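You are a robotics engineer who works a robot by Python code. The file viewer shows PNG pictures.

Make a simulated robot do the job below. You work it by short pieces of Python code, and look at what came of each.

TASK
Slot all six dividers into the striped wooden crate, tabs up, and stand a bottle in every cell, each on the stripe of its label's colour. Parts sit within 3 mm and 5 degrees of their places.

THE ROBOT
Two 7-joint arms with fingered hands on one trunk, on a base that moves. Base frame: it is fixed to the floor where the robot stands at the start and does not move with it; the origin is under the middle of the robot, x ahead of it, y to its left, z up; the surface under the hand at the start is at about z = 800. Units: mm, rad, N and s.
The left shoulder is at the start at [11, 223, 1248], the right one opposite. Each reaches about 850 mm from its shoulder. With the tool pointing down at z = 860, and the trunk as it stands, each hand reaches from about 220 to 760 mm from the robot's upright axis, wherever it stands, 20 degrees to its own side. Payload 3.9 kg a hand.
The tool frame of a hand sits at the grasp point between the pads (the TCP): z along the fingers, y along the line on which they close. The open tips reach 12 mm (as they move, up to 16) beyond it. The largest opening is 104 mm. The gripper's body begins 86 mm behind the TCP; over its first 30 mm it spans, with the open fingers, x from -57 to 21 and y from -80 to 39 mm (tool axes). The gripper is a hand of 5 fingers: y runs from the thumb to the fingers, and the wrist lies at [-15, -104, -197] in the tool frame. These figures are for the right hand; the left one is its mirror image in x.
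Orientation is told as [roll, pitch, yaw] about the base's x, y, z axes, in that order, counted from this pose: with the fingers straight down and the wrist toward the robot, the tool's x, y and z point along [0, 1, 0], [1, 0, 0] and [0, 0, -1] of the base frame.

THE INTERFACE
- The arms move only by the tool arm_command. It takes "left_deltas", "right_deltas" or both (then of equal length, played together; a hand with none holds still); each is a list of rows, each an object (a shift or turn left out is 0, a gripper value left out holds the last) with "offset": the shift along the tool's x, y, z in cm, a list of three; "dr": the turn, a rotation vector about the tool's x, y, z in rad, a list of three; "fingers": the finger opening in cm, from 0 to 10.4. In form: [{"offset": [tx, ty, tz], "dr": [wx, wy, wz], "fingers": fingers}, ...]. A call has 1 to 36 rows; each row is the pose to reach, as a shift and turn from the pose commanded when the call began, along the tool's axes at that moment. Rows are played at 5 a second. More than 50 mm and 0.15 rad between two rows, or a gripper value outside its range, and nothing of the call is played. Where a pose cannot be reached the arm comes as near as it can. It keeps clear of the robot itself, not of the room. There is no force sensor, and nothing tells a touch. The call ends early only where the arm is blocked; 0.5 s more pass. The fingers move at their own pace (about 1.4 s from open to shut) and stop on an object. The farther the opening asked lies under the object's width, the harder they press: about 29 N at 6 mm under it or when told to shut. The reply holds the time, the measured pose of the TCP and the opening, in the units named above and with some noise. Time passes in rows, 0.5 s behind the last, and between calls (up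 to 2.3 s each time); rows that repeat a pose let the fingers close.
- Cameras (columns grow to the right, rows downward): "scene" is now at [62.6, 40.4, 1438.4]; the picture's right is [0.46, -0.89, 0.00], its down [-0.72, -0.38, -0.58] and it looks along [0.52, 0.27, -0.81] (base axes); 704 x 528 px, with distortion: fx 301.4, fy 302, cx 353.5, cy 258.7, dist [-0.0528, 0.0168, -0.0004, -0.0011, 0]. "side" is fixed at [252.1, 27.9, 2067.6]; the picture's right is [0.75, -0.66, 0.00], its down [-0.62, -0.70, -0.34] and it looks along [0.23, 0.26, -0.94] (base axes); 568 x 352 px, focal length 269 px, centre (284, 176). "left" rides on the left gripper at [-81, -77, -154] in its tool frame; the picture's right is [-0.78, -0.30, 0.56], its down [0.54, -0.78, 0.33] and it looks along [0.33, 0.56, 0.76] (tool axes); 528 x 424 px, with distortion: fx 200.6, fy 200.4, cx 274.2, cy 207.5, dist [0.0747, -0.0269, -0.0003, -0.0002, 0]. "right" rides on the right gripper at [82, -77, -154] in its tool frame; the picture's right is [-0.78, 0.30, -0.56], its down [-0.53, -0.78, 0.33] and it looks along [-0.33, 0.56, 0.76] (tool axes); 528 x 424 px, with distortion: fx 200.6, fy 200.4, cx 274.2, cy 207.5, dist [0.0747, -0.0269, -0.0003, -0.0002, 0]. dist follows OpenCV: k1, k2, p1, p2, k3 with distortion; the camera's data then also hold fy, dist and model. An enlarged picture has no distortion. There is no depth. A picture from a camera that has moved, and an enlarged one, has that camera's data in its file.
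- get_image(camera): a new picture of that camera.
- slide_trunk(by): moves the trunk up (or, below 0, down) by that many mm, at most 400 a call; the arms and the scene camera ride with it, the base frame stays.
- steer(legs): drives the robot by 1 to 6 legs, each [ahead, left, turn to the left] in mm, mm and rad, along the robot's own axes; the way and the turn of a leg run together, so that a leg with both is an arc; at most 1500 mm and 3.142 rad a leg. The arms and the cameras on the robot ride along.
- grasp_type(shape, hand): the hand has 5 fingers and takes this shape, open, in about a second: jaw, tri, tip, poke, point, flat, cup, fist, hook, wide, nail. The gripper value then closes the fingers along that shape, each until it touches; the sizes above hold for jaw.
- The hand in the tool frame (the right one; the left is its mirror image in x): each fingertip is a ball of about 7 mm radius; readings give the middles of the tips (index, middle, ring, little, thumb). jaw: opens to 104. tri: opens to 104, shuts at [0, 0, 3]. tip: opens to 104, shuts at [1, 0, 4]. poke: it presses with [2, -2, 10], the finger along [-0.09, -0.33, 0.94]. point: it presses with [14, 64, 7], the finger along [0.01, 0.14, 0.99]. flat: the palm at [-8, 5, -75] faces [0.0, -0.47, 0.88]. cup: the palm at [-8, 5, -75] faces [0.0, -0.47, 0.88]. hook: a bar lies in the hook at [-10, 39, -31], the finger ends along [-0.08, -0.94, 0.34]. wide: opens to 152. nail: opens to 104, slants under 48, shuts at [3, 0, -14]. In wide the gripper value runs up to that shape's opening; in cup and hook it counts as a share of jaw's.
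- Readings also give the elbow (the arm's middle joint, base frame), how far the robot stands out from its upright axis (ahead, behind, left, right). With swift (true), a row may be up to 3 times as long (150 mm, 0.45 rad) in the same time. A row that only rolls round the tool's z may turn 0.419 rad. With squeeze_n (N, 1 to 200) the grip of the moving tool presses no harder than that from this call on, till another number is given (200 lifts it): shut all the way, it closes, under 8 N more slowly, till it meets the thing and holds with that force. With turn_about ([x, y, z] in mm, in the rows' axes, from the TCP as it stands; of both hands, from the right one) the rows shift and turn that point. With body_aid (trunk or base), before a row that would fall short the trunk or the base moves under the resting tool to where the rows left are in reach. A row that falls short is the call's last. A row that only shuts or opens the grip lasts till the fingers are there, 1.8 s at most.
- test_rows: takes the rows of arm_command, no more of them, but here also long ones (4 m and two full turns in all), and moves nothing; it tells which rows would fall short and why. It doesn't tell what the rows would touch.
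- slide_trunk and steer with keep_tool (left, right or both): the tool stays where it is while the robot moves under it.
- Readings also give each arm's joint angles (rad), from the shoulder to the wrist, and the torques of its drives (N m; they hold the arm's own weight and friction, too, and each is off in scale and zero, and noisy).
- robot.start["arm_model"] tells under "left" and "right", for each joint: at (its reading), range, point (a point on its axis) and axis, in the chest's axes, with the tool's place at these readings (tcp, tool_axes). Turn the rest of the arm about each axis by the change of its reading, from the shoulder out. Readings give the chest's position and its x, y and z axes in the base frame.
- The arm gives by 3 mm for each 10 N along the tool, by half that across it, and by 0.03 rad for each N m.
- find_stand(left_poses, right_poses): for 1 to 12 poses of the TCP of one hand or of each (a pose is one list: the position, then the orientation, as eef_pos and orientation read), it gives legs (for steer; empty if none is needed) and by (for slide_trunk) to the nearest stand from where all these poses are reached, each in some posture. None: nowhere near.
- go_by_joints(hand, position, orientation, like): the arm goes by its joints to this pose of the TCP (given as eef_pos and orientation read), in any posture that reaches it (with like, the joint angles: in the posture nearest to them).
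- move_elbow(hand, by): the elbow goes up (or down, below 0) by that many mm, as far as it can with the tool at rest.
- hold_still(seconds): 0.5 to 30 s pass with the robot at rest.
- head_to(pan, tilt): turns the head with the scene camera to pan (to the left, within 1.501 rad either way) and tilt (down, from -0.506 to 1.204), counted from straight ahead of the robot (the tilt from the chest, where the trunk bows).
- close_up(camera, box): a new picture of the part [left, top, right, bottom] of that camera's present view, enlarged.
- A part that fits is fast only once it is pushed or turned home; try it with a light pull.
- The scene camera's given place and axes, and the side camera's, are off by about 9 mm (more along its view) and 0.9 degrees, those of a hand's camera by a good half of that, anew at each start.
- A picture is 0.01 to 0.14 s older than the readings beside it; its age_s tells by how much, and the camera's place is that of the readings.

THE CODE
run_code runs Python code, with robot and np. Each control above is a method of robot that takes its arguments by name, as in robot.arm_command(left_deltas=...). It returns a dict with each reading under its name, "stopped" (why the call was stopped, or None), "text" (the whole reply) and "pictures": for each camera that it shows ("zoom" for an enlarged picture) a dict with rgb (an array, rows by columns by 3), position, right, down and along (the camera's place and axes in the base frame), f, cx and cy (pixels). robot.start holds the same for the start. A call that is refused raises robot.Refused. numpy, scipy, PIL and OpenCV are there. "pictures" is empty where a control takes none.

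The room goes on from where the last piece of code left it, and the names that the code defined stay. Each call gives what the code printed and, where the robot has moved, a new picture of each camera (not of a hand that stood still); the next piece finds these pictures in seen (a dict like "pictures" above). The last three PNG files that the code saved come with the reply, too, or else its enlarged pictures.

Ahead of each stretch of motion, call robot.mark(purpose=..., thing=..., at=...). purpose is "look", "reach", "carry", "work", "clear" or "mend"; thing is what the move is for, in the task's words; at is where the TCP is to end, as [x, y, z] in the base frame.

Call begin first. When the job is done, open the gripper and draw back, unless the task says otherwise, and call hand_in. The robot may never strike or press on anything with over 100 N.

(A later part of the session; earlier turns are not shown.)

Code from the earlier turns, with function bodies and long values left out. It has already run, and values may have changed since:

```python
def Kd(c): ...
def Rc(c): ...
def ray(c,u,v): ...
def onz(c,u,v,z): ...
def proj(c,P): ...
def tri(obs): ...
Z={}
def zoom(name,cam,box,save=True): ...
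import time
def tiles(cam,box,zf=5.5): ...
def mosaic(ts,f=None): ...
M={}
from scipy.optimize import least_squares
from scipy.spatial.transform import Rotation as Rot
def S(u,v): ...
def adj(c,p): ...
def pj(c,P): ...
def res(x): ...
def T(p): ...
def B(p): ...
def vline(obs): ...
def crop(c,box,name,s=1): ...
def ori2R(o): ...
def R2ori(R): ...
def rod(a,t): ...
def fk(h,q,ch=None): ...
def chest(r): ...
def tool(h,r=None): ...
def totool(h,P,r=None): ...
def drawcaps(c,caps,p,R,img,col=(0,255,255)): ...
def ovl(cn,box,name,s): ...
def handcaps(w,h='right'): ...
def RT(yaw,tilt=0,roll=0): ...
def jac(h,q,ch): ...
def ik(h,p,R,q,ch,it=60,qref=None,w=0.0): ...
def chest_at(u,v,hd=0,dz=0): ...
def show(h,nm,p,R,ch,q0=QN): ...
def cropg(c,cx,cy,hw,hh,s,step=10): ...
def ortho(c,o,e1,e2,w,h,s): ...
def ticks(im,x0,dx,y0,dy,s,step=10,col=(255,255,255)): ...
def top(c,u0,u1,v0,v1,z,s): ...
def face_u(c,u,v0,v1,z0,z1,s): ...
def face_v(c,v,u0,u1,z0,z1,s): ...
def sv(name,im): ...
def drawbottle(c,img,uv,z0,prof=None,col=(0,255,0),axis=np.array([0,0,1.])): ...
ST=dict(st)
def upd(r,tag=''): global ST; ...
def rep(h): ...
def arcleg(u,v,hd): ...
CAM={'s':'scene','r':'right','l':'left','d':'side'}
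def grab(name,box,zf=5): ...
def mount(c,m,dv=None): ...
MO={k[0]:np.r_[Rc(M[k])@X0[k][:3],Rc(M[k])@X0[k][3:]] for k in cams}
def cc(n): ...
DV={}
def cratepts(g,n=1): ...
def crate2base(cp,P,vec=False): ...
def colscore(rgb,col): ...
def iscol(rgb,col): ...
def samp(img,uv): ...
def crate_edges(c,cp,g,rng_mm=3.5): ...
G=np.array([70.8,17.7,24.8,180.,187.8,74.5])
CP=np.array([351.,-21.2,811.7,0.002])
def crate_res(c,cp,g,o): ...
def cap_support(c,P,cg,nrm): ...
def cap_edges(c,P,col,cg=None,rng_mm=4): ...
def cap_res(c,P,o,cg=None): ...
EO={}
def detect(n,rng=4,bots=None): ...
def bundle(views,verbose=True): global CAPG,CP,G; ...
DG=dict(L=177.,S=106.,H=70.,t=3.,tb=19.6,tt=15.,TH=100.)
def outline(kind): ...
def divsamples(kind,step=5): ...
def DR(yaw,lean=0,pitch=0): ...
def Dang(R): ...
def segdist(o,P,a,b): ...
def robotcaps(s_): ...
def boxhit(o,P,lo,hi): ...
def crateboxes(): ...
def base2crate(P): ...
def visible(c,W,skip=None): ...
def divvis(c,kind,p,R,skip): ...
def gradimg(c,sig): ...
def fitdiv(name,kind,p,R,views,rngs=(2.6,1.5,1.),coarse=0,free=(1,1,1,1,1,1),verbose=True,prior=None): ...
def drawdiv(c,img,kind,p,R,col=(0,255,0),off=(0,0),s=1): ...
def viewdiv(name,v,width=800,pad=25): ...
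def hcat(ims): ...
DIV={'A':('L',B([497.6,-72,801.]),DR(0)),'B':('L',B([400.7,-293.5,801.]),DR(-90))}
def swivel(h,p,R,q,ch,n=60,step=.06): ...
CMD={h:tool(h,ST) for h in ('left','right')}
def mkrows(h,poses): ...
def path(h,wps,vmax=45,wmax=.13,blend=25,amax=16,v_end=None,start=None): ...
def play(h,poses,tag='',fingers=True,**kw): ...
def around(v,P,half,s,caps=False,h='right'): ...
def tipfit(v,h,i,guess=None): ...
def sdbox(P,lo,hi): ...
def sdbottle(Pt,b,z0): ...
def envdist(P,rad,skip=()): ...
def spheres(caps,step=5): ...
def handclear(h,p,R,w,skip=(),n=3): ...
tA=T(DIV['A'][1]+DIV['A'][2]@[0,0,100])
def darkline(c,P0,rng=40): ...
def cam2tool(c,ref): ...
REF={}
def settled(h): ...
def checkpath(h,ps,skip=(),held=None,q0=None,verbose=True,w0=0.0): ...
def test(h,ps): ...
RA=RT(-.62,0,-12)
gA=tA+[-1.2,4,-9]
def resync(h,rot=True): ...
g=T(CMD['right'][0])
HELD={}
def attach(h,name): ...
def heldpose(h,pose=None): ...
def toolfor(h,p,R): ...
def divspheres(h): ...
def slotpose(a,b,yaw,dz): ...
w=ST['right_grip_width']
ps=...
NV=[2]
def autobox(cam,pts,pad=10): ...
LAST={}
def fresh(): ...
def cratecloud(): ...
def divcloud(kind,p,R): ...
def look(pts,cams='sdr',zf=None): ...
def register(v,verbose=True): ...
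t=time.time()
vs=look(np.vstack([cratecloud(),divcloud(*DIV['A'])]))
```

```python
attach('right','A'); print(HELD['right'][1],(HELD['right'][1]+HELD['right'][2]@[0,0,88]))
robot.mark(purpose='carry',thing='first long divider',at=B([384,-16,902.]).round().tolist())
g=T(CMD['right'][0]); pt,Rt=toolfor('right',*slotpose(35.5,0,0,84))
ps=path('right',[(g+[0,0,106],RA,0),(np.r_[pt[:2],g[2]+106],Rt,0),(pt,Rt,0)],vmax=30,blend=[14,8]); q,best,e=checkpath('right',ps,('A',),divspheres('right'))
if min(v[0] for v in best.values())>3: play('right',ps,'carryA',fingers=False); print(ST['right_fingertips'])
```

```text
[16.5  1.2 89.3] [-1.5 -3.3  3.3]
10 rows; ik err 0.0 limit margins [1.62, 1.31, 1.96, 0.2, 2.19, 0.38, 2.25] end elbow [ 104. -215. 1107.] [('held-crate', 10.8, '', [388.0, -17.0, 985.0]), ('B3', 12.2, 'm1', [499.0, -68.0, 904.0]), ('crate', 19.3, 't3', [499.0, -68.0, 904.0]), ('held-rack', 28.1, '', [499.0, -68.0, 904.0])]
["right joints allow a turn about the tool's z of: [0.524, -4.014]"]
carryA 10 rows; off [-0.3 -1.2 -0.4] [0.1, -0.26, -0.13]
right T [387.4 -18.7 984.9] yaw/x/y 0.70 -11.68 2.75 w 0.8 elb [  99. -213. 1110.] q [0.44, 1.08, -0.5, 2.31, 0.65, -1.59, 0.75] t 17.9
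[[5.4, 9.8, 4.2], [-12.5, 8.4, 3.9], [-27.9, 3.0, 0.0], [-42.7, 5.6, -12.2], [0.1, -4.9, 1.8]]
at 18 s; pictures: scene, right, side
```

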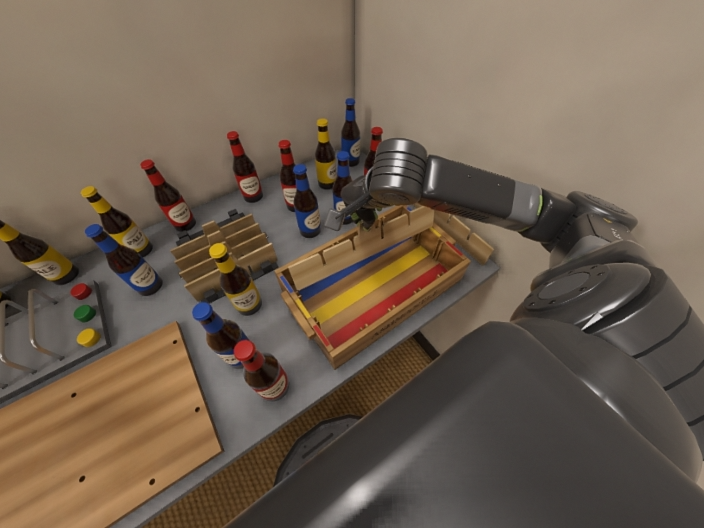

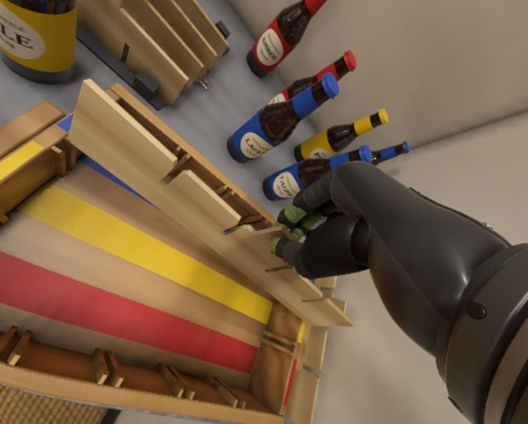

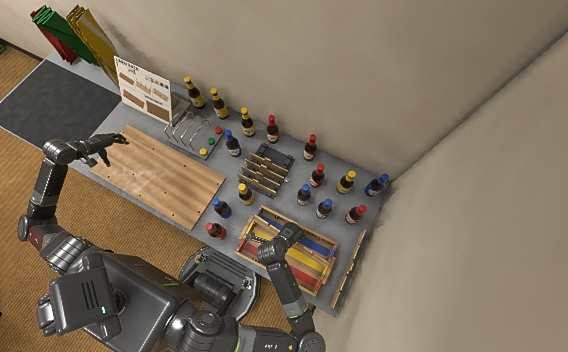

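```python
def measure_held(h,coarse=[4,10,4,12,4,6],cams=None,show=True):
    n=HELD[h][0]; kind=DIV[n][0]; DIV[n]=(kind,*heldpose(h))
    vs=look(np.vstack([cratecloud(),divcloud(*DIV[n])]),cams or 'sd'+h[0])
    for v in vs: register(v)
    fitdiv(n,*DIV[n],vs,coarse=coarse); attach(h,n)
    print('in hand: pinch',HELD[h][1]+HELD[h][2]@[0,0,88],'rel rot',np.degrees(Rot.from_matrix(HELD[h][2]).as_euler('ZXY')).round(2).tolist())
    if show: sv('h1',hcat([viewdiv(n,v,620) for v in vs]))
    return vs
vs=measure_held('right')
```

```text
s4 159 med 0.08 [-0.38, 0.01, -0.2] [-0.02, 0.01, -0.01]
d4 134 med 0.14 [-0.01, -0.01, 0.01] [0.0, -0.0, -0.0]
r4 132 med 0.06 [-0.17, -0.47, 0.58] [0.05, 0.02, 0.05]
A tab top [389.4 -21.  995.3] ang [-3.21, 7.28, 0.37] bottom ends [386.4 155.8 894.9] [ 366.9 -197.7  897.2] n [113, 89, 83] med 0.47
in hand: pinch [-2.   0.5  2. ] rel rot [-177.66, -5.17, 168.49]
at 18 s; pictures: h1.png
```

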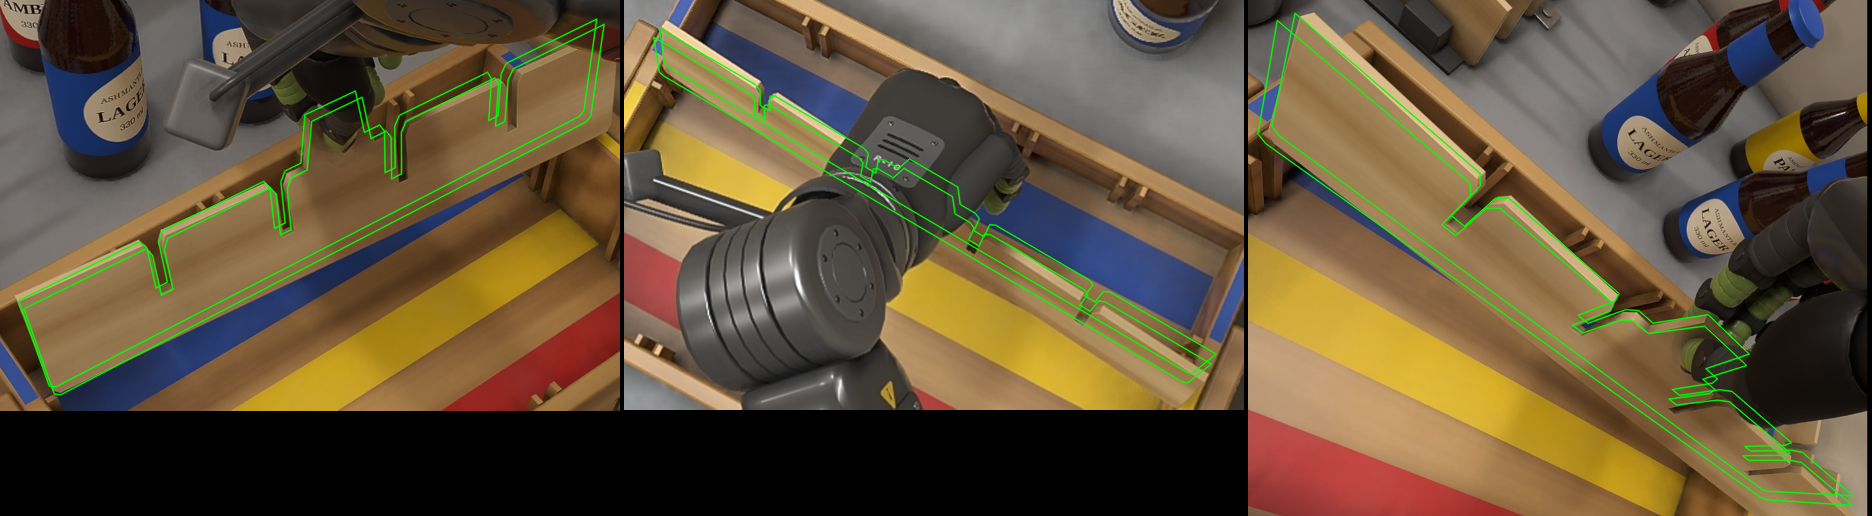

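```python
fitdiv('A',*DIV['A'],vs,coarse=[3,4,3,8,2,7]); fitdiv('A',*DIV['A'],vs,coarse=[1.5,2,1.5,3,1,1.5]); attach('right','A')
print('in hand: pinch',HELD['right'][1]+HELD['right'][2]@[0,0,88],np.degrees(Rot.from_matrix(HELD['right'][2]).as_euler('ZXY')).round(2).tolist())
sv('h1',hcat([viewdiv('A',v,620) for v in vs]))
zoom('z1','right',[240,185,340,270],False); zoom('z2','scene',[335,190,400,240],False)
sv('h2',hcat([Z['z1']['rgb'],Z['z2']['rgb']]))
```

```text
A tab top [389.5 -20.8 994.5] ang [-6.37, 10.95, 1.5] bottom ends [389.1 154.6 891.8] [ 351.6 -197.2  900.9] n [211, 148, 237] med 0.20
A tab top [389.5 -20.8 994.5] ang [-6.37, 10.95, 1.5] bottom ends [389.1 154.6 891.8] [ 351.6 -197.2  900.9] n [211, 148, 237] med 0.20
in hand: pinch [-1.7 -0.   2.6] [-175.35, -9.41, 169.42]
at 18 s; pictures: h1.png, h2.png
```

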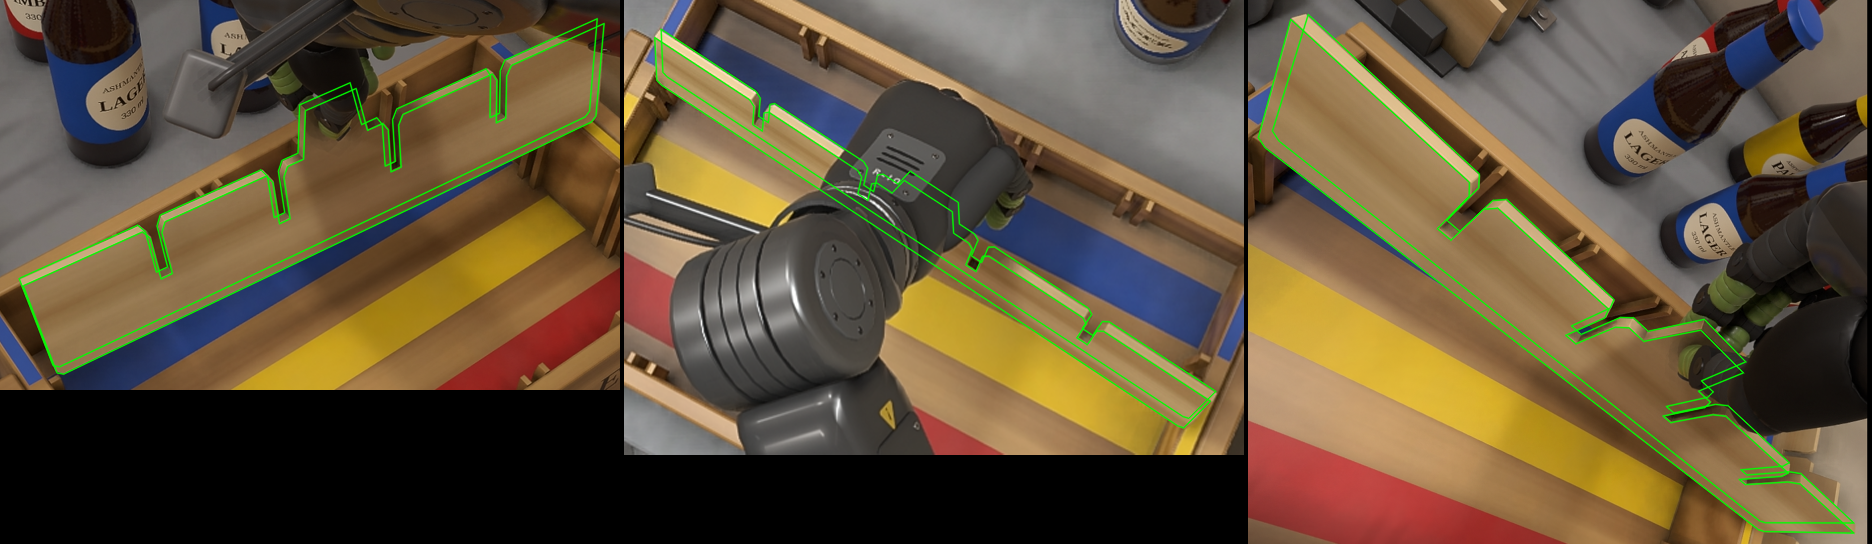

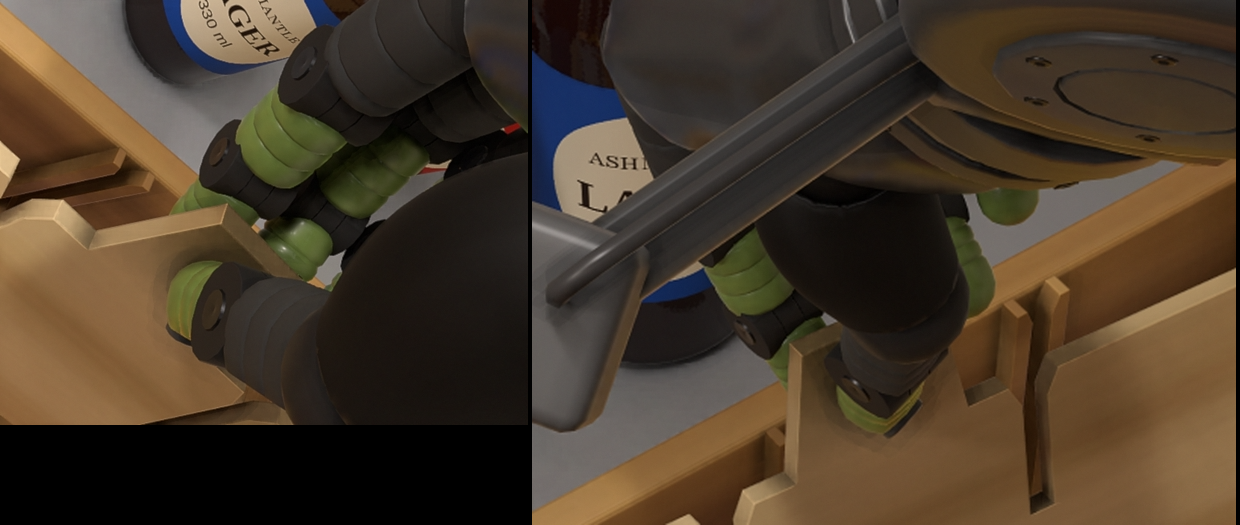

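```python
pt,Rt=toolfor('right',*slotpose(35.5,0,0,80))
ps=path('right',[(pt,Rt,0)],vmax=20,wmax=.08); q,best,e=checkpath('right',ps,('A',),divspheres('right')); test('right',ps)
if min(v[0] for v in best.values())>2: play('right',ps,'square',fingers=False); print(ST['right_fingertips'])
vs=measure_held('right',[2,4,2,5,2,3])
print('target',T(crate2base(CP,[35.5,177,0])),T(crate2base(CP,[35.5,-177,0])))
```

```text
4 rows; ik err 0.0 limit margins [1.35, 1.33, 2.07, 0.1, 2.25, 0.46, 2.16] end elbow [  55. -238. 1136.] [('held-crate', 7.1, '', [384.0, -17.0, 981.0]), ('wallR', 42.2, 'arm', [384.0, -17.0, 981.0]), ('held-B', 94.6, '', [384.0, -17.0, 981.0]), ('held-Y1', 96.4, '', [387.0, -17.0, 984.0])]
test: every row is in reach
["right joints allow a turn about the tool's z of: [0.873, -4.189]"]
square 4 rows; off [-0.  -1.2 -0.1] [0.12, -0.29, -0.04]
right T [383.7 -18.6 980.7] yaw/x/y 4.55 -11.21 -8.82 w 0.8 elb [  50. -241. 1141.] q [0.18, 1.25, -0.42, 2.41, 0.47, -1.24, 0.85] t 19.1
[[5.4, 9.8, 4.2], [-12.5, 8.4, 3.9], [-27.9, 3.0, 0.0], [-42.7, 5.6, -12.2], [0.1, -4.9, 1.8]]
s5 154 med 0.09 [-0.32, 0.13, -0.21] [-0.01, 0.0, -0.02]
d5 160 med 0.16 [-0.01, -0.01, -0.01] [0.0, -0.0, 0.0]
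r5 139 med 0.09 [-0.89, -1.06, -0.97] [0.07, -0.02, -0.09]
A tab top [383.9 -20.5 990.7] ang [-0.23, 0.15, 0.07] bottom ends [384.4 156.4 890.5] [ 383.  -197.6  890.9] n [127, 159, 242] med 0.20
in hand: pinch [-1.4 -0.3  2.3] rel rot [-175.28, -9.86, 169.62]
target [384.4 157.4 810.6] [ 384.2 -196.6  810.6]
at 19 s; pictures: scene, right, side, h1.png
```

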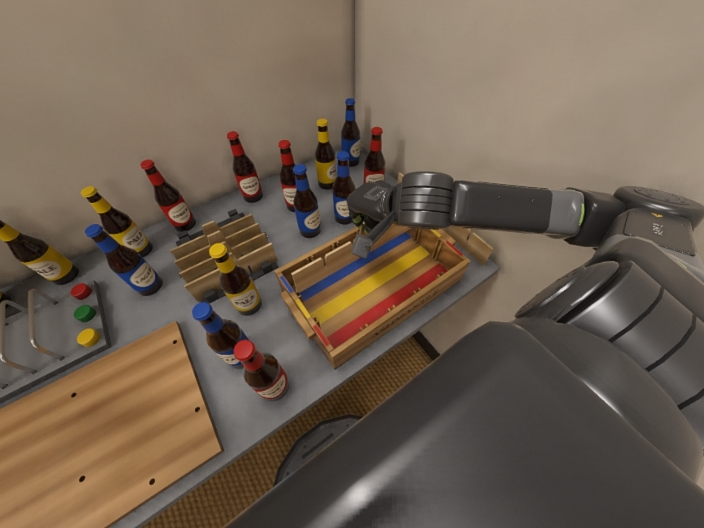

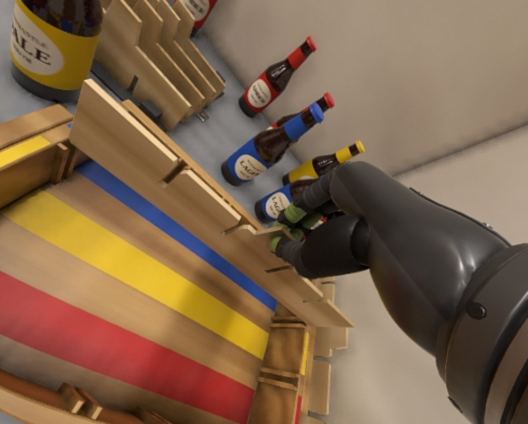

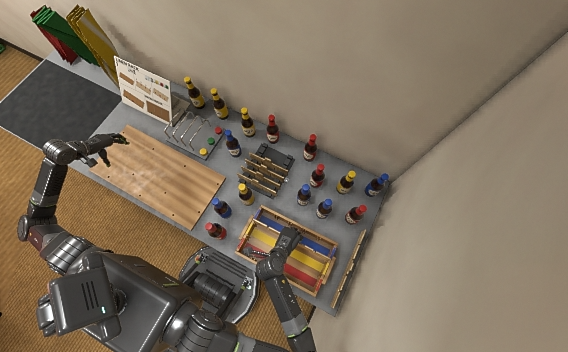

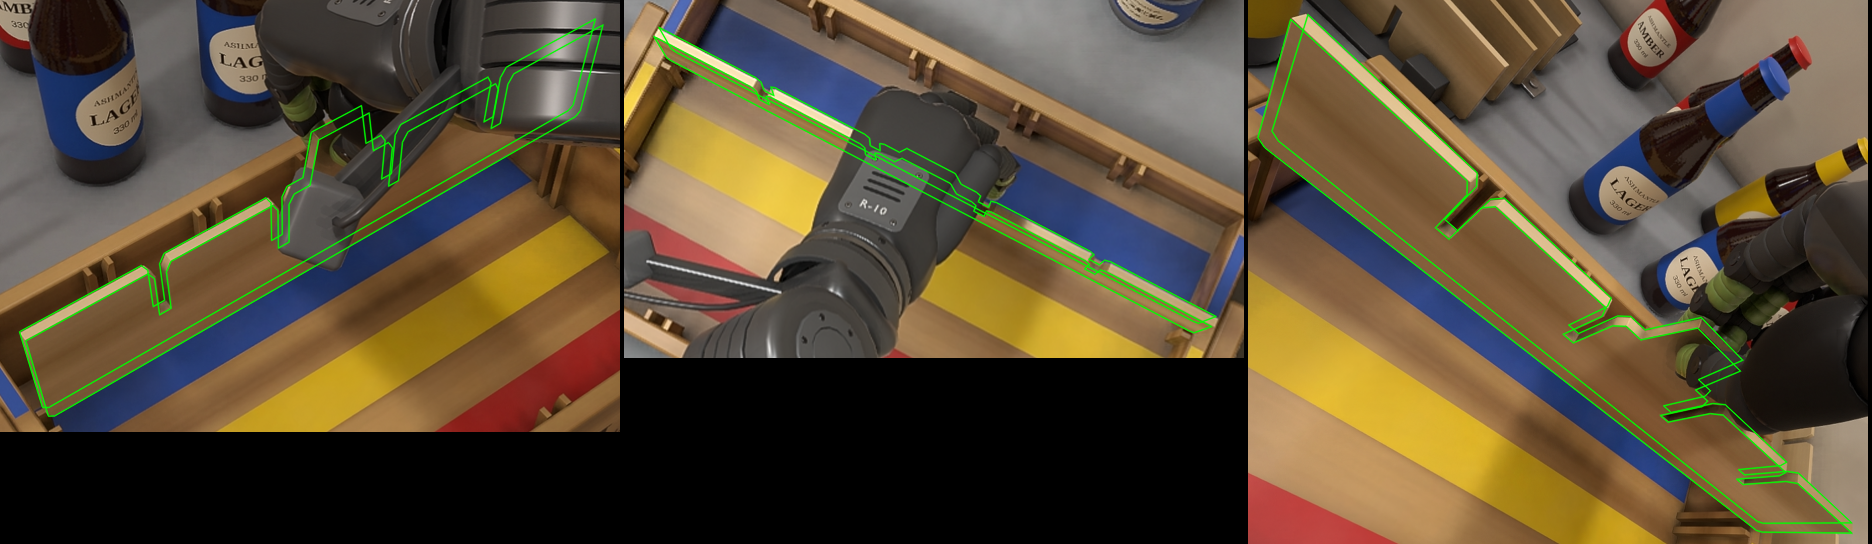

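```python
def cmdfor(h,p,R):
    "commanded tool pose that brings the held thing to (p,R), keeping the present tracking offset"
    pt,Rt=toolfor(h,p,R); pm,Rm=tool(h,ST); pc,Rc_=CMD[h]
    return T(B(pt)+(pc-pm)),Rt@Rm.T@Rc_
def lower(h,a,b,yaw,dzs,tag):
    ps=[]
    for dz in dzs:
        pt,Rt=cmdfor(h,*slotpose(a,b,yaw,dz)); ps.append((B(pt),Rt,None))
    r=play(h,ps,tag,fingers=False); print(ST[h+'_fingertips'],ST[h+'_joint torques']); return r
print(ST['right_joint torques'])
lower('right',35.5,0,0,[78,75,71,66,61],'enter')
vs=measure_held('right',[1.5,2,2,3,1.5,1.5])
```

```text
[6.8, 9.18, 6.22, 2.77, -0.83, 0.56, 0.0]
["right joints allow a turn about the tool's z of: [0.873, -4.189]"]
enter 5 rows; off [-1.1 -0.1 -0.8] [0.05, -0.14, -0.23]
right T [383.  -16.7 960.9] yaw/x/y 4.55 -11.21 -8.82 w 1.1 elb [  48. -235. 1133.] q [0.15, 1.22, -0.45, 2.38, 0.41, -1.22, 0.85] t 20.5
[[4.2, 7.6, 3.6], [-12.0, 7.4, 3.0], [-27.9, 3.0, 0.0], [-42.7, 5.6, -12.2], [0.1, -4.9, 1.8]] [7.67, 8.39, 5.59, 2.55, -0.69, 0.41, -0.11]
s6 144 med 0.07 [-0.4, 0.01, -0.05] [-0.02, 0.01, -0.01]
d6 159 med 0.16 [-0.0, -0.0, 0.02] [0.0, -0.0, 0.0]
r6 141 med 0.08 [-0.21, -0.02, 0.62] [0.04, 0.02, -0.07]
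A tab top [384.5 -18.6 971.6] ang [-0.25, -0.12, 0.26] bottom ends [385.5 158.  870.8] [ 383.9 -196.   872.4] n [117, 163, 233] med 0.20
in hand: pinch [-1.7  1.1  1.8] rel rot [-175.2, -9.61, 169.82]
at 21 s; pictures: scene, right, side, h1.png
```

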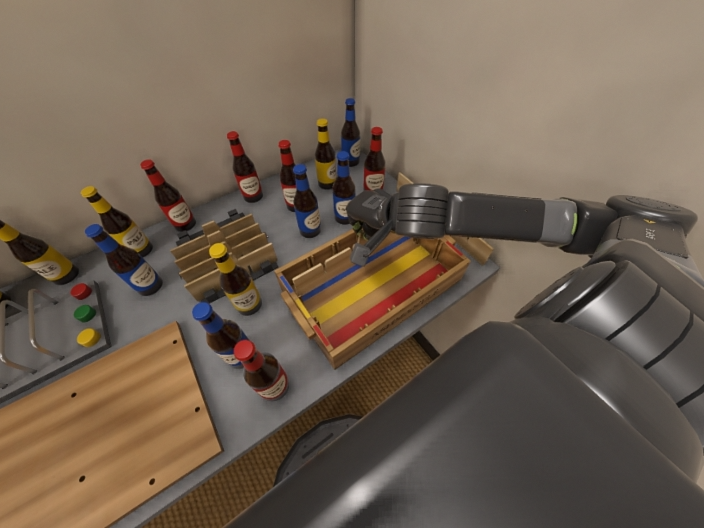

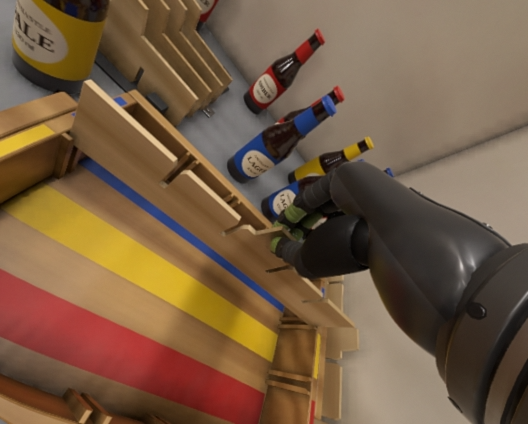

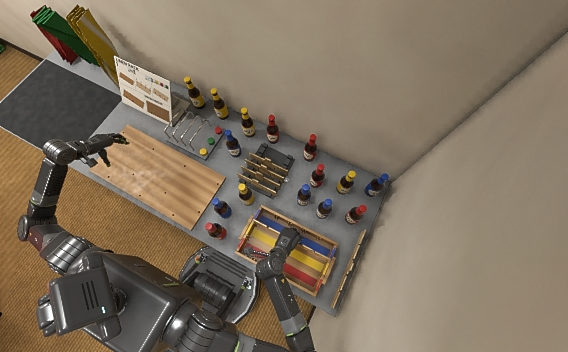

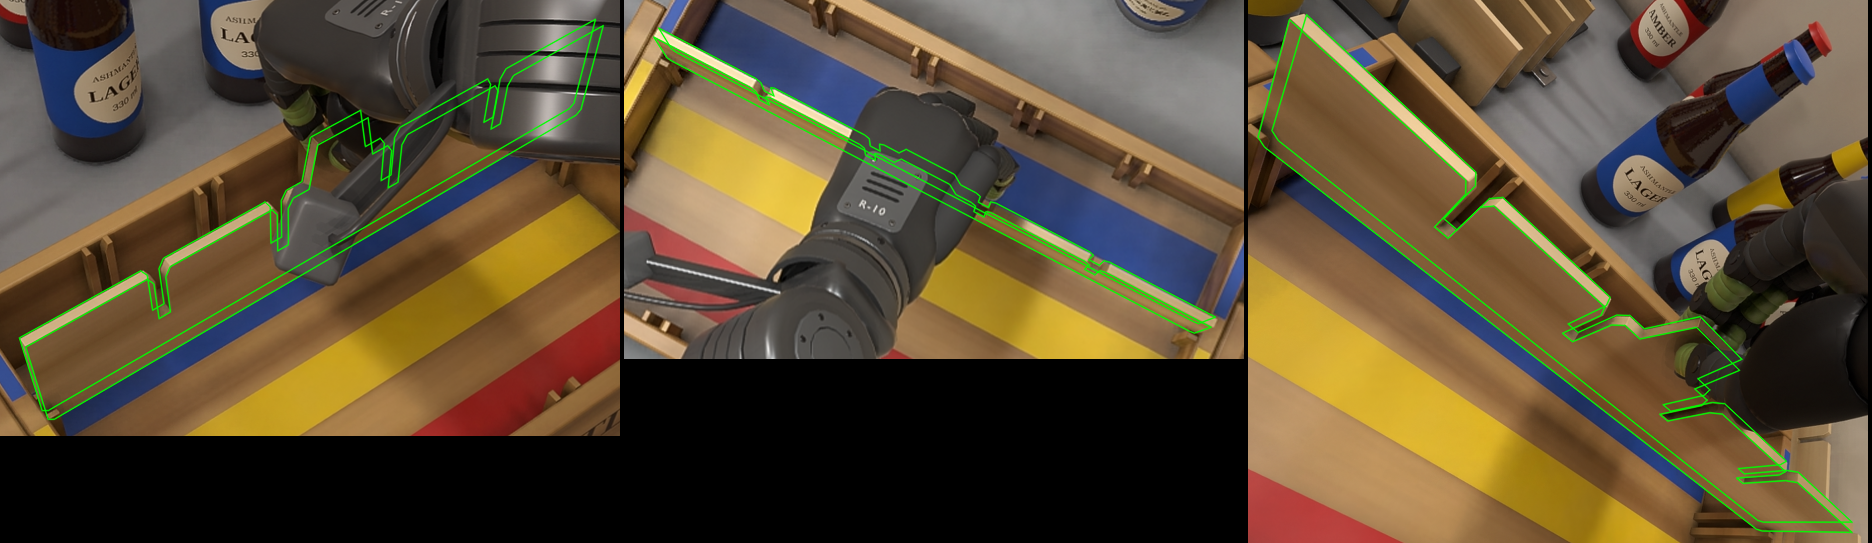

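```python
lower('right',35.5,0,0,[55,44,32,20,10,4,0.5,-1],'seat')
vs=measure_held('right',[1.5,2,3,3,1.5,1.5])
```

```text
["right joints allow a turn about the tool's z of: [1.92, -4.189]"]
seat 8 rows; off [0.5 0.8 1.9] [-0.21, -0.26, -0.46]
right T [384.4 -16.7 901.6] yaw/x/y 4.55 -11.21 -8.82 w 1.0 elb [  37. -223. 1100.] q [0.05, 1.13, -0.51, 2.28, 0.22, -1.11, 0.87] t 23.1
[[6.3, 8.4, 3.9], [-12.6, 7.0, 3.3], [-27.9, 3.0, 0.0], [-42.7, 5.6, -12.2], [0.1, -6.1, 2.3]] [7.01, 7.65, 4.83, 3.5, -0.42, 0.46, -0.06]
s7 116 med 0.08 [-0.2, 0.18, -0.1] [-0.0, -0.01, -0.01]
d7 169 med 0.14 [-0.01, 0.0, 0.0] [0.0, -0.0, 0.0]
r7 126 med 0.11 [-0.57, 0.45, 0.13] [-0.05, 0.06, -0.05]
A tab top [384.3 -18.7 910.5] ang [0.1, -0.05, -0.03] bottom ends [384.1 158.4 810.6] [ 384.7 -195.6  810.4] n [101, 158, 227] med 0.20
in hand: pinch [-1.3 -0.7  3.3] rel rot [-175.57, -9.61, 169.47]
at 23 s; pictures: scene, right, side, h1.png
```

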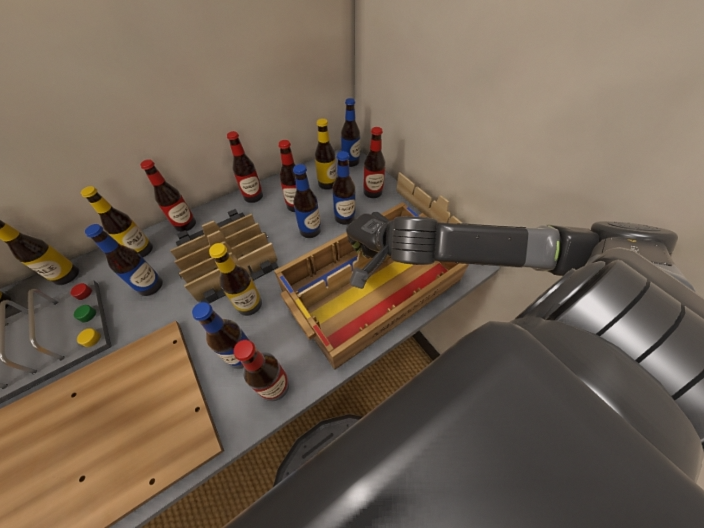

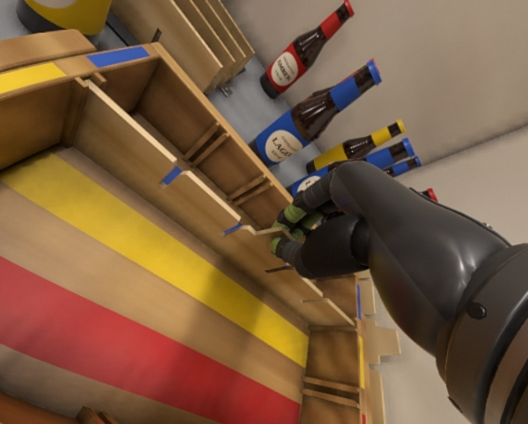

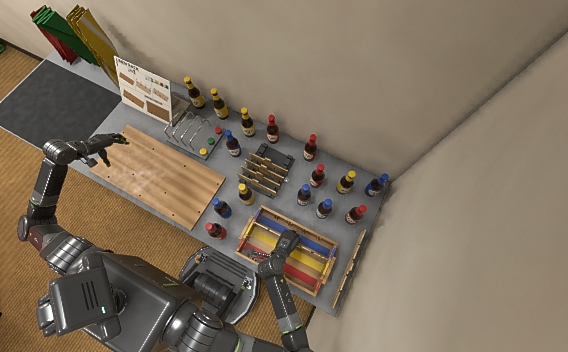

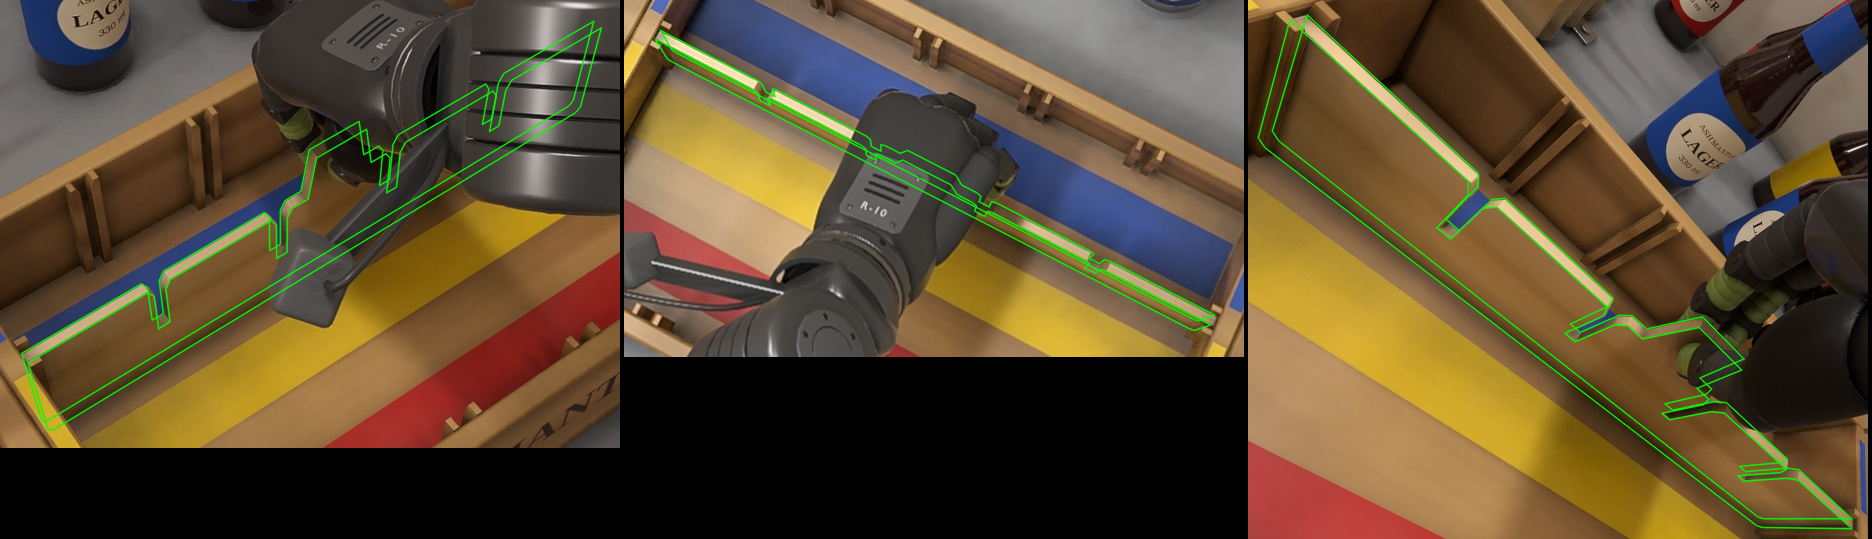

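```python
RelA=HELD['right'][2].copy(); nT=RelA[:,1]; print(nT)
def pinchR(h,Rd,roll,extra=0):
    "hand rotation whose settled pinch plane is the divider's plane; divider Y points at the thumb"
    n=nT*([-1,1,1] if h=='left' else [1,1,1]); z=np.array([0,0,-1.]); z=z-n*(n@z); z/=np.linalg.norm(z); Rl=np.c_[np.cross(n,z),n,z]
    return Rd@Rot.from_euler('YX',np.radians([roll,extra])).as_matrix()@Rl.T
PIN=np.array([-1.6,-0.3,2.6])
def pinchpose(h,name,roll,extra=0,off=(0,0,0),depth=12):
    kind,p,R=DIV[name]; a=Dang(R); Rd=DR(a[0]); Rt=pinchR(h,Rd,roll,extra); P=p+R@[0,0,100]+Rd@(np.array([0,0,-depth])+off)
    return T(P-Rt@(PIN*([-1,1,1] if h=='left' else [1,1,1]))),Rt
for roll in (-20,-12,0,12):
  for extra in (0,-5,5):
    pt,Rt=pinchpose('right','B',roll,extra,(0,4,0))
    print(roll,extra,pt,'wrist',T(B(pt)+Rt@[-15,-104,-197]).round(),[handclear('right',B(pt),Rt,w,('B',),2) for w in (22,3)])
```

```text
[ 0.1 -1.  -0.2]
-20 0 [ 403.  -290.1  890.9] wrist [ 322. -155. 1050.] [[(1.2, 'wallR', 'm1'), (44.0, 'crate', 't2')], [(5.1, 'wallR', 'm1'), (50.6, 'crate', 't2')]]
-20 -5 [ 403.  -289.8  890.9] wrist [ 327. -140. 1038.] [[(5.1, 'wallR', 'm1'), (42.0, 'crate', 't2')], [(8.7, 'wallR', 'm1'), (47.3, 'crate', 't1')]]
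-20 5 [ 403.  -290.3  890.9] wrist [ 318. -171. 1060.] [[(-2.4, 'wallR', 'm1'), (46.2, 'crate', 't2')], [(1.8, 'wallR', 'm1'), (52.6, 'crate', 't2')]]
-12 0 [ 403.4 -290.1  890.8] wrist [ 346. -155. 1059.] [[(1.2, 'wallR', 'm1'), (44.2, 'crate', 't2')], [(5.1, 'wallR', 'm1'), (50.8, 'crate', 't2')]]
-12 -5 [ 403.4 -289.8  890.8] wrist [ 348. -140. 1047.] [[(5.1, 'wallR', 'm1'), (42.1, 'crate', 't2')], [(8.7, 'wallR', 'm1'), (48.6, 'crate', 't1')]]
-12 5 [ 403.4 -290.3  890.8] wrist [ 343. -172. 1070.] [[(-2.4, 'wallR', 'm1'), (46.4, 'crate', 't2')], [(1.8, 'wallR', 'm1'), (52.9, 'crate', 't2')]]
0 0 [ 404.  -290.1  890.5] wrist [ 383. -156. 1068.] [[(1.2, 'wallR', 'm1'), (44.3, 'crate', 't2')], [(5.1, 'wallR', 'm1'), (50.9, 'crate', 't2')]]
0 -5 [ 404.  -289.8  890.5] wrist [ 383. -141. 1055.] [[(5.1, 'wallR', 'm1'), (42.2, 'crate', 't2')], [(8.7, 'wallR', 'm1'), (48.9, 'crate', 't2')]]
0 5 [ 404.  -290.3  890.6] wrist [ 382. -172. 1079.] [[(-2.4, 'wallR', 'm1'), (46.6, 'crate', 't2')], [(1.8, 'wallR', 'm1'), (53.0, 'crate', 't2')]]
12 0 [ 404.5 -290.1  890.1] wrist [ 420. -156. 1068.] [[(1.2, 'wallR', 'm1'), (44.2, 'crate', 't2')], [(5.1, 'wallR', 'm1'), (50.7, 'crate', 't2')]]
12 -5 [ 404.5 -289.8  890.1] wrist [ 418. -141. 1056.] [[(5.1, 'wallR', 'm1'), (42.1, 'crate', 't2')], [(8.7, 'wallR', 'm1'), (48.3, 'crate', 't1')]]
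12 5 [ 404.5 -290.3  890.2] wrist [ 423. -172. 1079.] [[(-2.4, 'wallR', 'm1'), (46.5, 'crate', 't2')], [(1.8, 'wallR', 'm1'), (52.8, 'crate', 't2')]]
at 23 s; pictures: none, as the robot has not moved
```

```python
p,R=tool('right',ST)
sv('h1',hcat([around('d7',p+R@[0,20,-50],85,4),around('d7',p+R@[0,20,-50],85,4,True)]))
```

```text
at 23 s; pictures: h1.png
```

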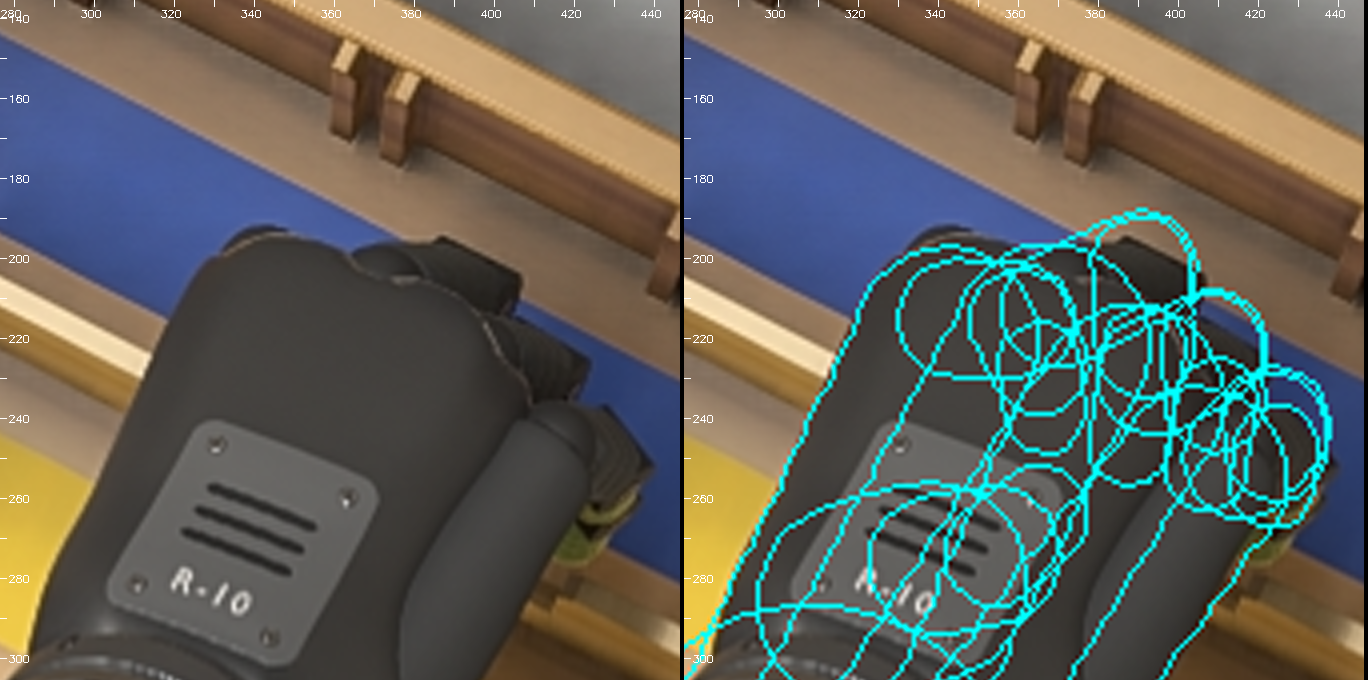

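```python
gB,RB=pinchpose('right','B',-18,-5,(0,4,0))
g=T(CMD['right'][0]); Rn=CMD['right'][1]
g1=g+[0,-1.0,1.5]
rel=[(B(g1),Rn,0.),(B(g1),Rn,22.)]
ps=path('right',[(g1+[0,0,40],Rn,22),(gB+[0,14,50],RB,21),(gB+[0,0,27],RB,21)],start=(B(g1),Rn,22),blend=[14,15],vmax=40,wmax=.14)
q,best,e=checkpath('right',ps,('A',)); test('right',rel+ps); print(best.get('B'),handclear('right',ps[1][0],ps[1][1],22),handclear('right',ps[2][0],ps[2][1],22),q.round(2).tolist())
```

```text
16 rows; ik err 0.0 limit margins [1.0, 1.34, 2.07, 0.16, 2.53, 0.35, 1.16] end elbow [  35. -196. 1053.] [('wallR', 5.2, 'm1', [403.0, -290.0, 918.0]), ('B', 11.8, 'm3', [403.0, -290.0, 918.0]), ('crate', 39.2, 't3', [399.0, -217.0, 941.0]), ('table', 101.3, 't3', [403.0, -290.0, 918.0])]
test: every row is in reach
(11.8, 'm3', [403.0, -290.0, 918.0]) [(19.3, 'A', 't3'), (68.2, 'crate', 'i3'), (124.8, 'table', 't3')] [(19.9, 'A', 't3'), (68.4, 'crate', 'i3'), (125.8, 'table', 't3')] [0.01, 0.94, -0.08, 1.81, -0.01, -1.59, 1.84]
at 23 s; pictures: scene, side
```

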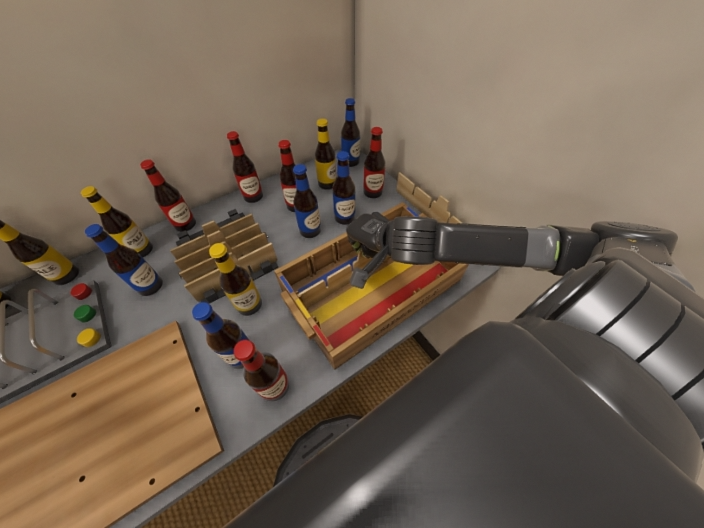

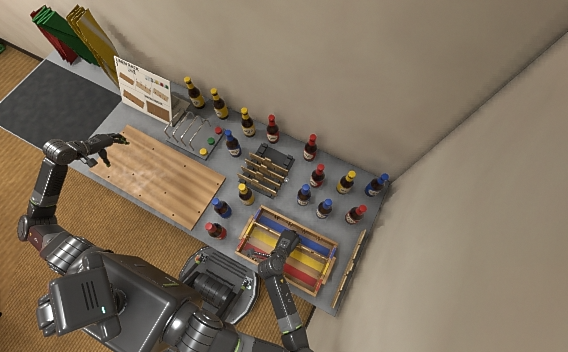

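```python
robot.mark(purpose='clear',thing='first long divider',at=B(g1+[0,0,40]).round().tolist())
play('right',rel,'release')
robot.mark(purpose='reach',thing='long divider by the wall',at=B(gB).round().tolist())
play('right',ps,'toB'); print(ST['right_fingertips'])
vs=look(np.vstack([cratecloud(),divcloud(*DIV['B'])]))
for v in vs: register(v)
fitdiv('A',*DIV['A'],vs); fitdiv('B',*DIV['B'],vs)
p,R=tool('right',ST)
sv('h1',hcat([around(vs[2],p+R@[0,0,5],170,2,True),around(vs[1],p+R@[0,0,-40],110,3,True)]))
```

```text
["right joints allow a turn about the tool's z of: [1.92, -4.189]"]
release 2 rows; off [ 0.3  0.1 -0.3] [-0.17, -0.14, 0.13]
right T [384.1 -18.5 900.9] yaw/x/y 5.15 -11.16 -8.70 w 22.1 elb [  38. -222. 1106.] q [0.04, 1.15, -0.51, 2.28, 0.23, -1.09, 0.87] t 24.6
["right joints allow a turn about the tool's z of: [0.873, -1.571]"]
toB 16 rows; off [ 1.  -1.2  0.7] [0.35, 0.04, 0.24]
right T [ 404.1 -291.   918.6] yaw/x/y -86.06 16.81 -15.58 w 19.9 elb [  34. -196. 1058.] q [0.01, 0.96, -0.09, 1.8, 0.01, -1.57, 1.85] t 28.2
[[6.0, 17.4, 3.9], [-10.7, 17.5, 3.7], [-27.3, 17.7, 0.4], [-43.3, 21.1, -11.9], [0.6, -18.5, 3.2]]
s8 167 med 0.09 [-0.21, 0.09, -0.25] [-0.01, -0.0, -0.0]
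d8 153 med 0.10 [-0.01, -0.01, -0.02] [0.0, -0.0, -0.0]
r8 39 med 0.18 [0.79, -1.14, 1.75] [0.07, 0.09, -0.01]
A tab top [384.5 -19.9 910.6] ang [-0.05, -0.38, 0.05] bottom ends [385.3 157.  810.4] [ 385.  -197.   810.8] n [257, 145, 20] med 0.21
B tab top [ 402.4 -294.2  900.1] ang [-90.69, -0.53, -0.06] bottom ends [ 579.5 -297.3  800.3] [ 225.5 -293.   799.9] n [99, 167, 227] med 0.25
at 28 s; pictures: scene, right, side, h1.png
```

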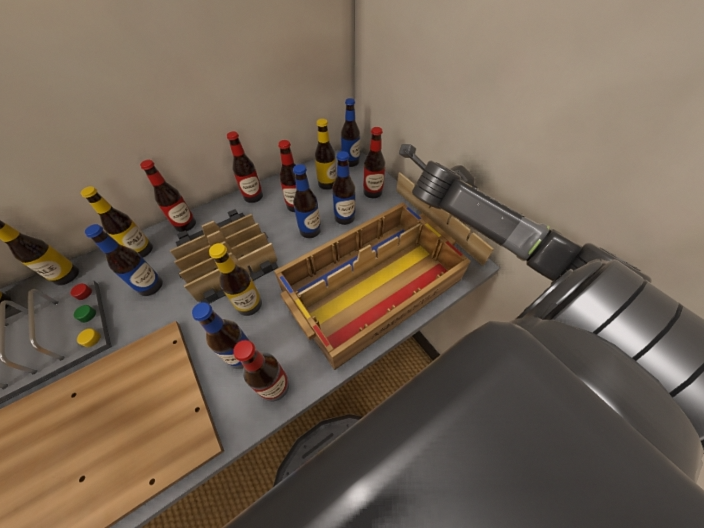

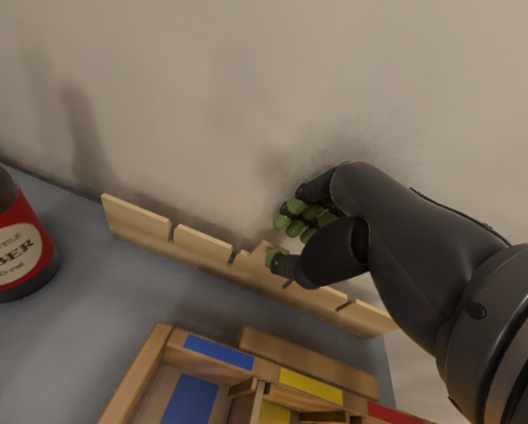

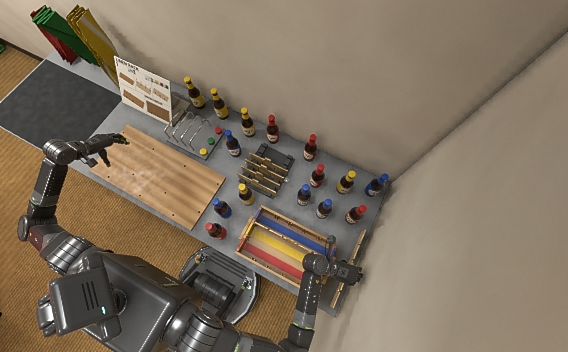

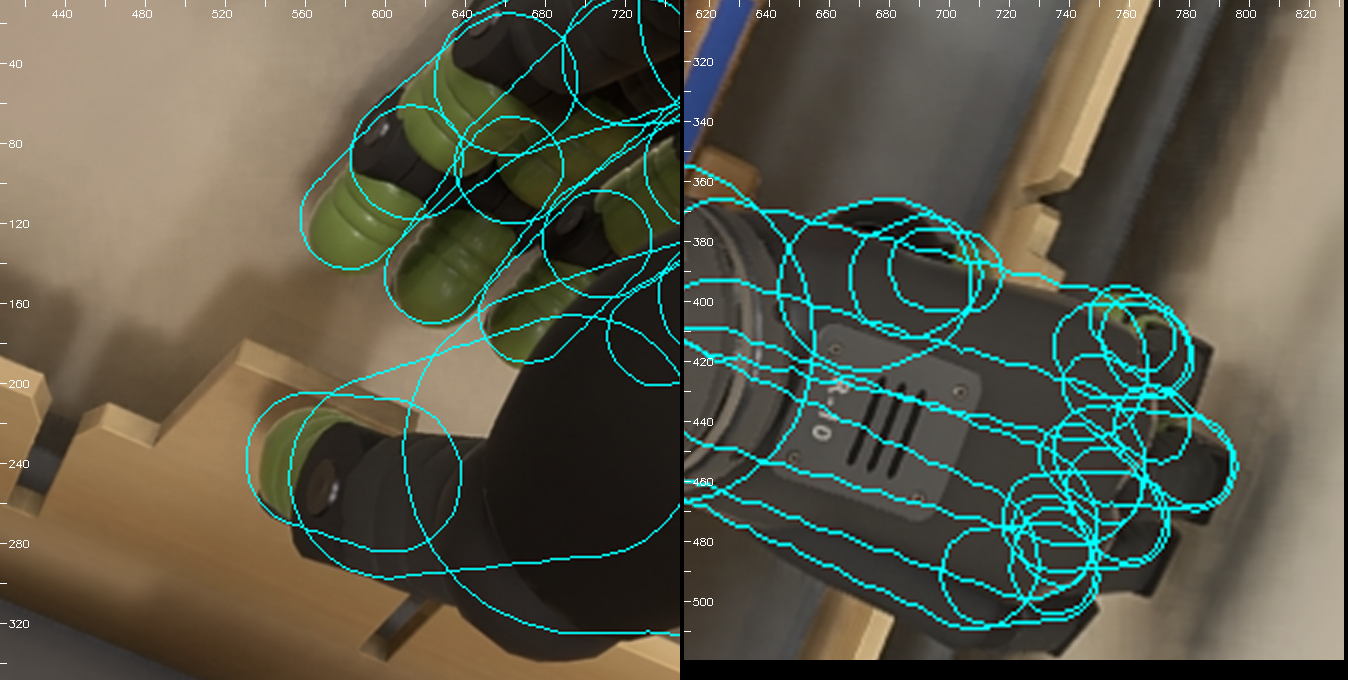

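```python
def vistool(v):
    "tool pose implied by a registered hand-camera view"
    h=CAM[v[0]]; c0=mount(M[v],MO[v[0]]); c1=cc(v); p0,R_=cam2tool(M[v],REF[h]); dR=Rc(c1).T@Rc(c0)
    return c1['position']+dR@(p0-c0['position']),dR@R_
for v,tab,ang in (('r4',[389.5,-20.8,994.5],[-6.37,10.95,1.5]),('r5',[383.9,-20.5,990.7],[-.23,.15,.07]),('r6',[384.5,-18.6,971.6],[-.25,-.12,.26]),('r7',[384.3,-18.7,910.5],[.1,-.05,-.03])):
    p,R=vistool(v); print(v,R.T@(B(tab)+DR(*ang)@[0,0,-12]-p),T(p)-T(tool('right',M[v]['st'])[0]))
p,R=vistool('r8'); print(T(p),T(tool('right',ST)[0]),T(CMD['right'][0]))
print('pinch point now',T(p+R@PIN),'tab',T(DIV['B'][1]+DIV['B'][2]@[0,0,88]))
print('tips',[T(p+R@np.array(t)) for t in ST['right_fingertips']])
```

```text
r4 [-2.8  0.3  2.3] [-0.4  1.  -0.4]
r5 [-2.4  0.5  2.2] [-0.9  0.8 -0.4]
r6 [-2.5  0.4  2.4] [0.5 0.9 0.5]
r7 [-2.6  0.   2. ] [-0.6  0.9 -1.6]
[ 403.4 -292.   917.2] [ 404.1 -291.   918.6] [ 403.1 -289.8  917.9]
pinch point now [ 402.7 -292.4  914.2] tab [ 402.4 -294.3  888.1]
tips [array([ 410.1, -309.3,  919.8]), array([ 394.1, -310.5,  915.2]), array([ 377.3, -310.9,  913.5]), array([ 358.3, -312.2,  921.1]), array([ 405.2, -274.9,  909.6])]
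at 28 s; pictures: none, as the robot has not moved
```

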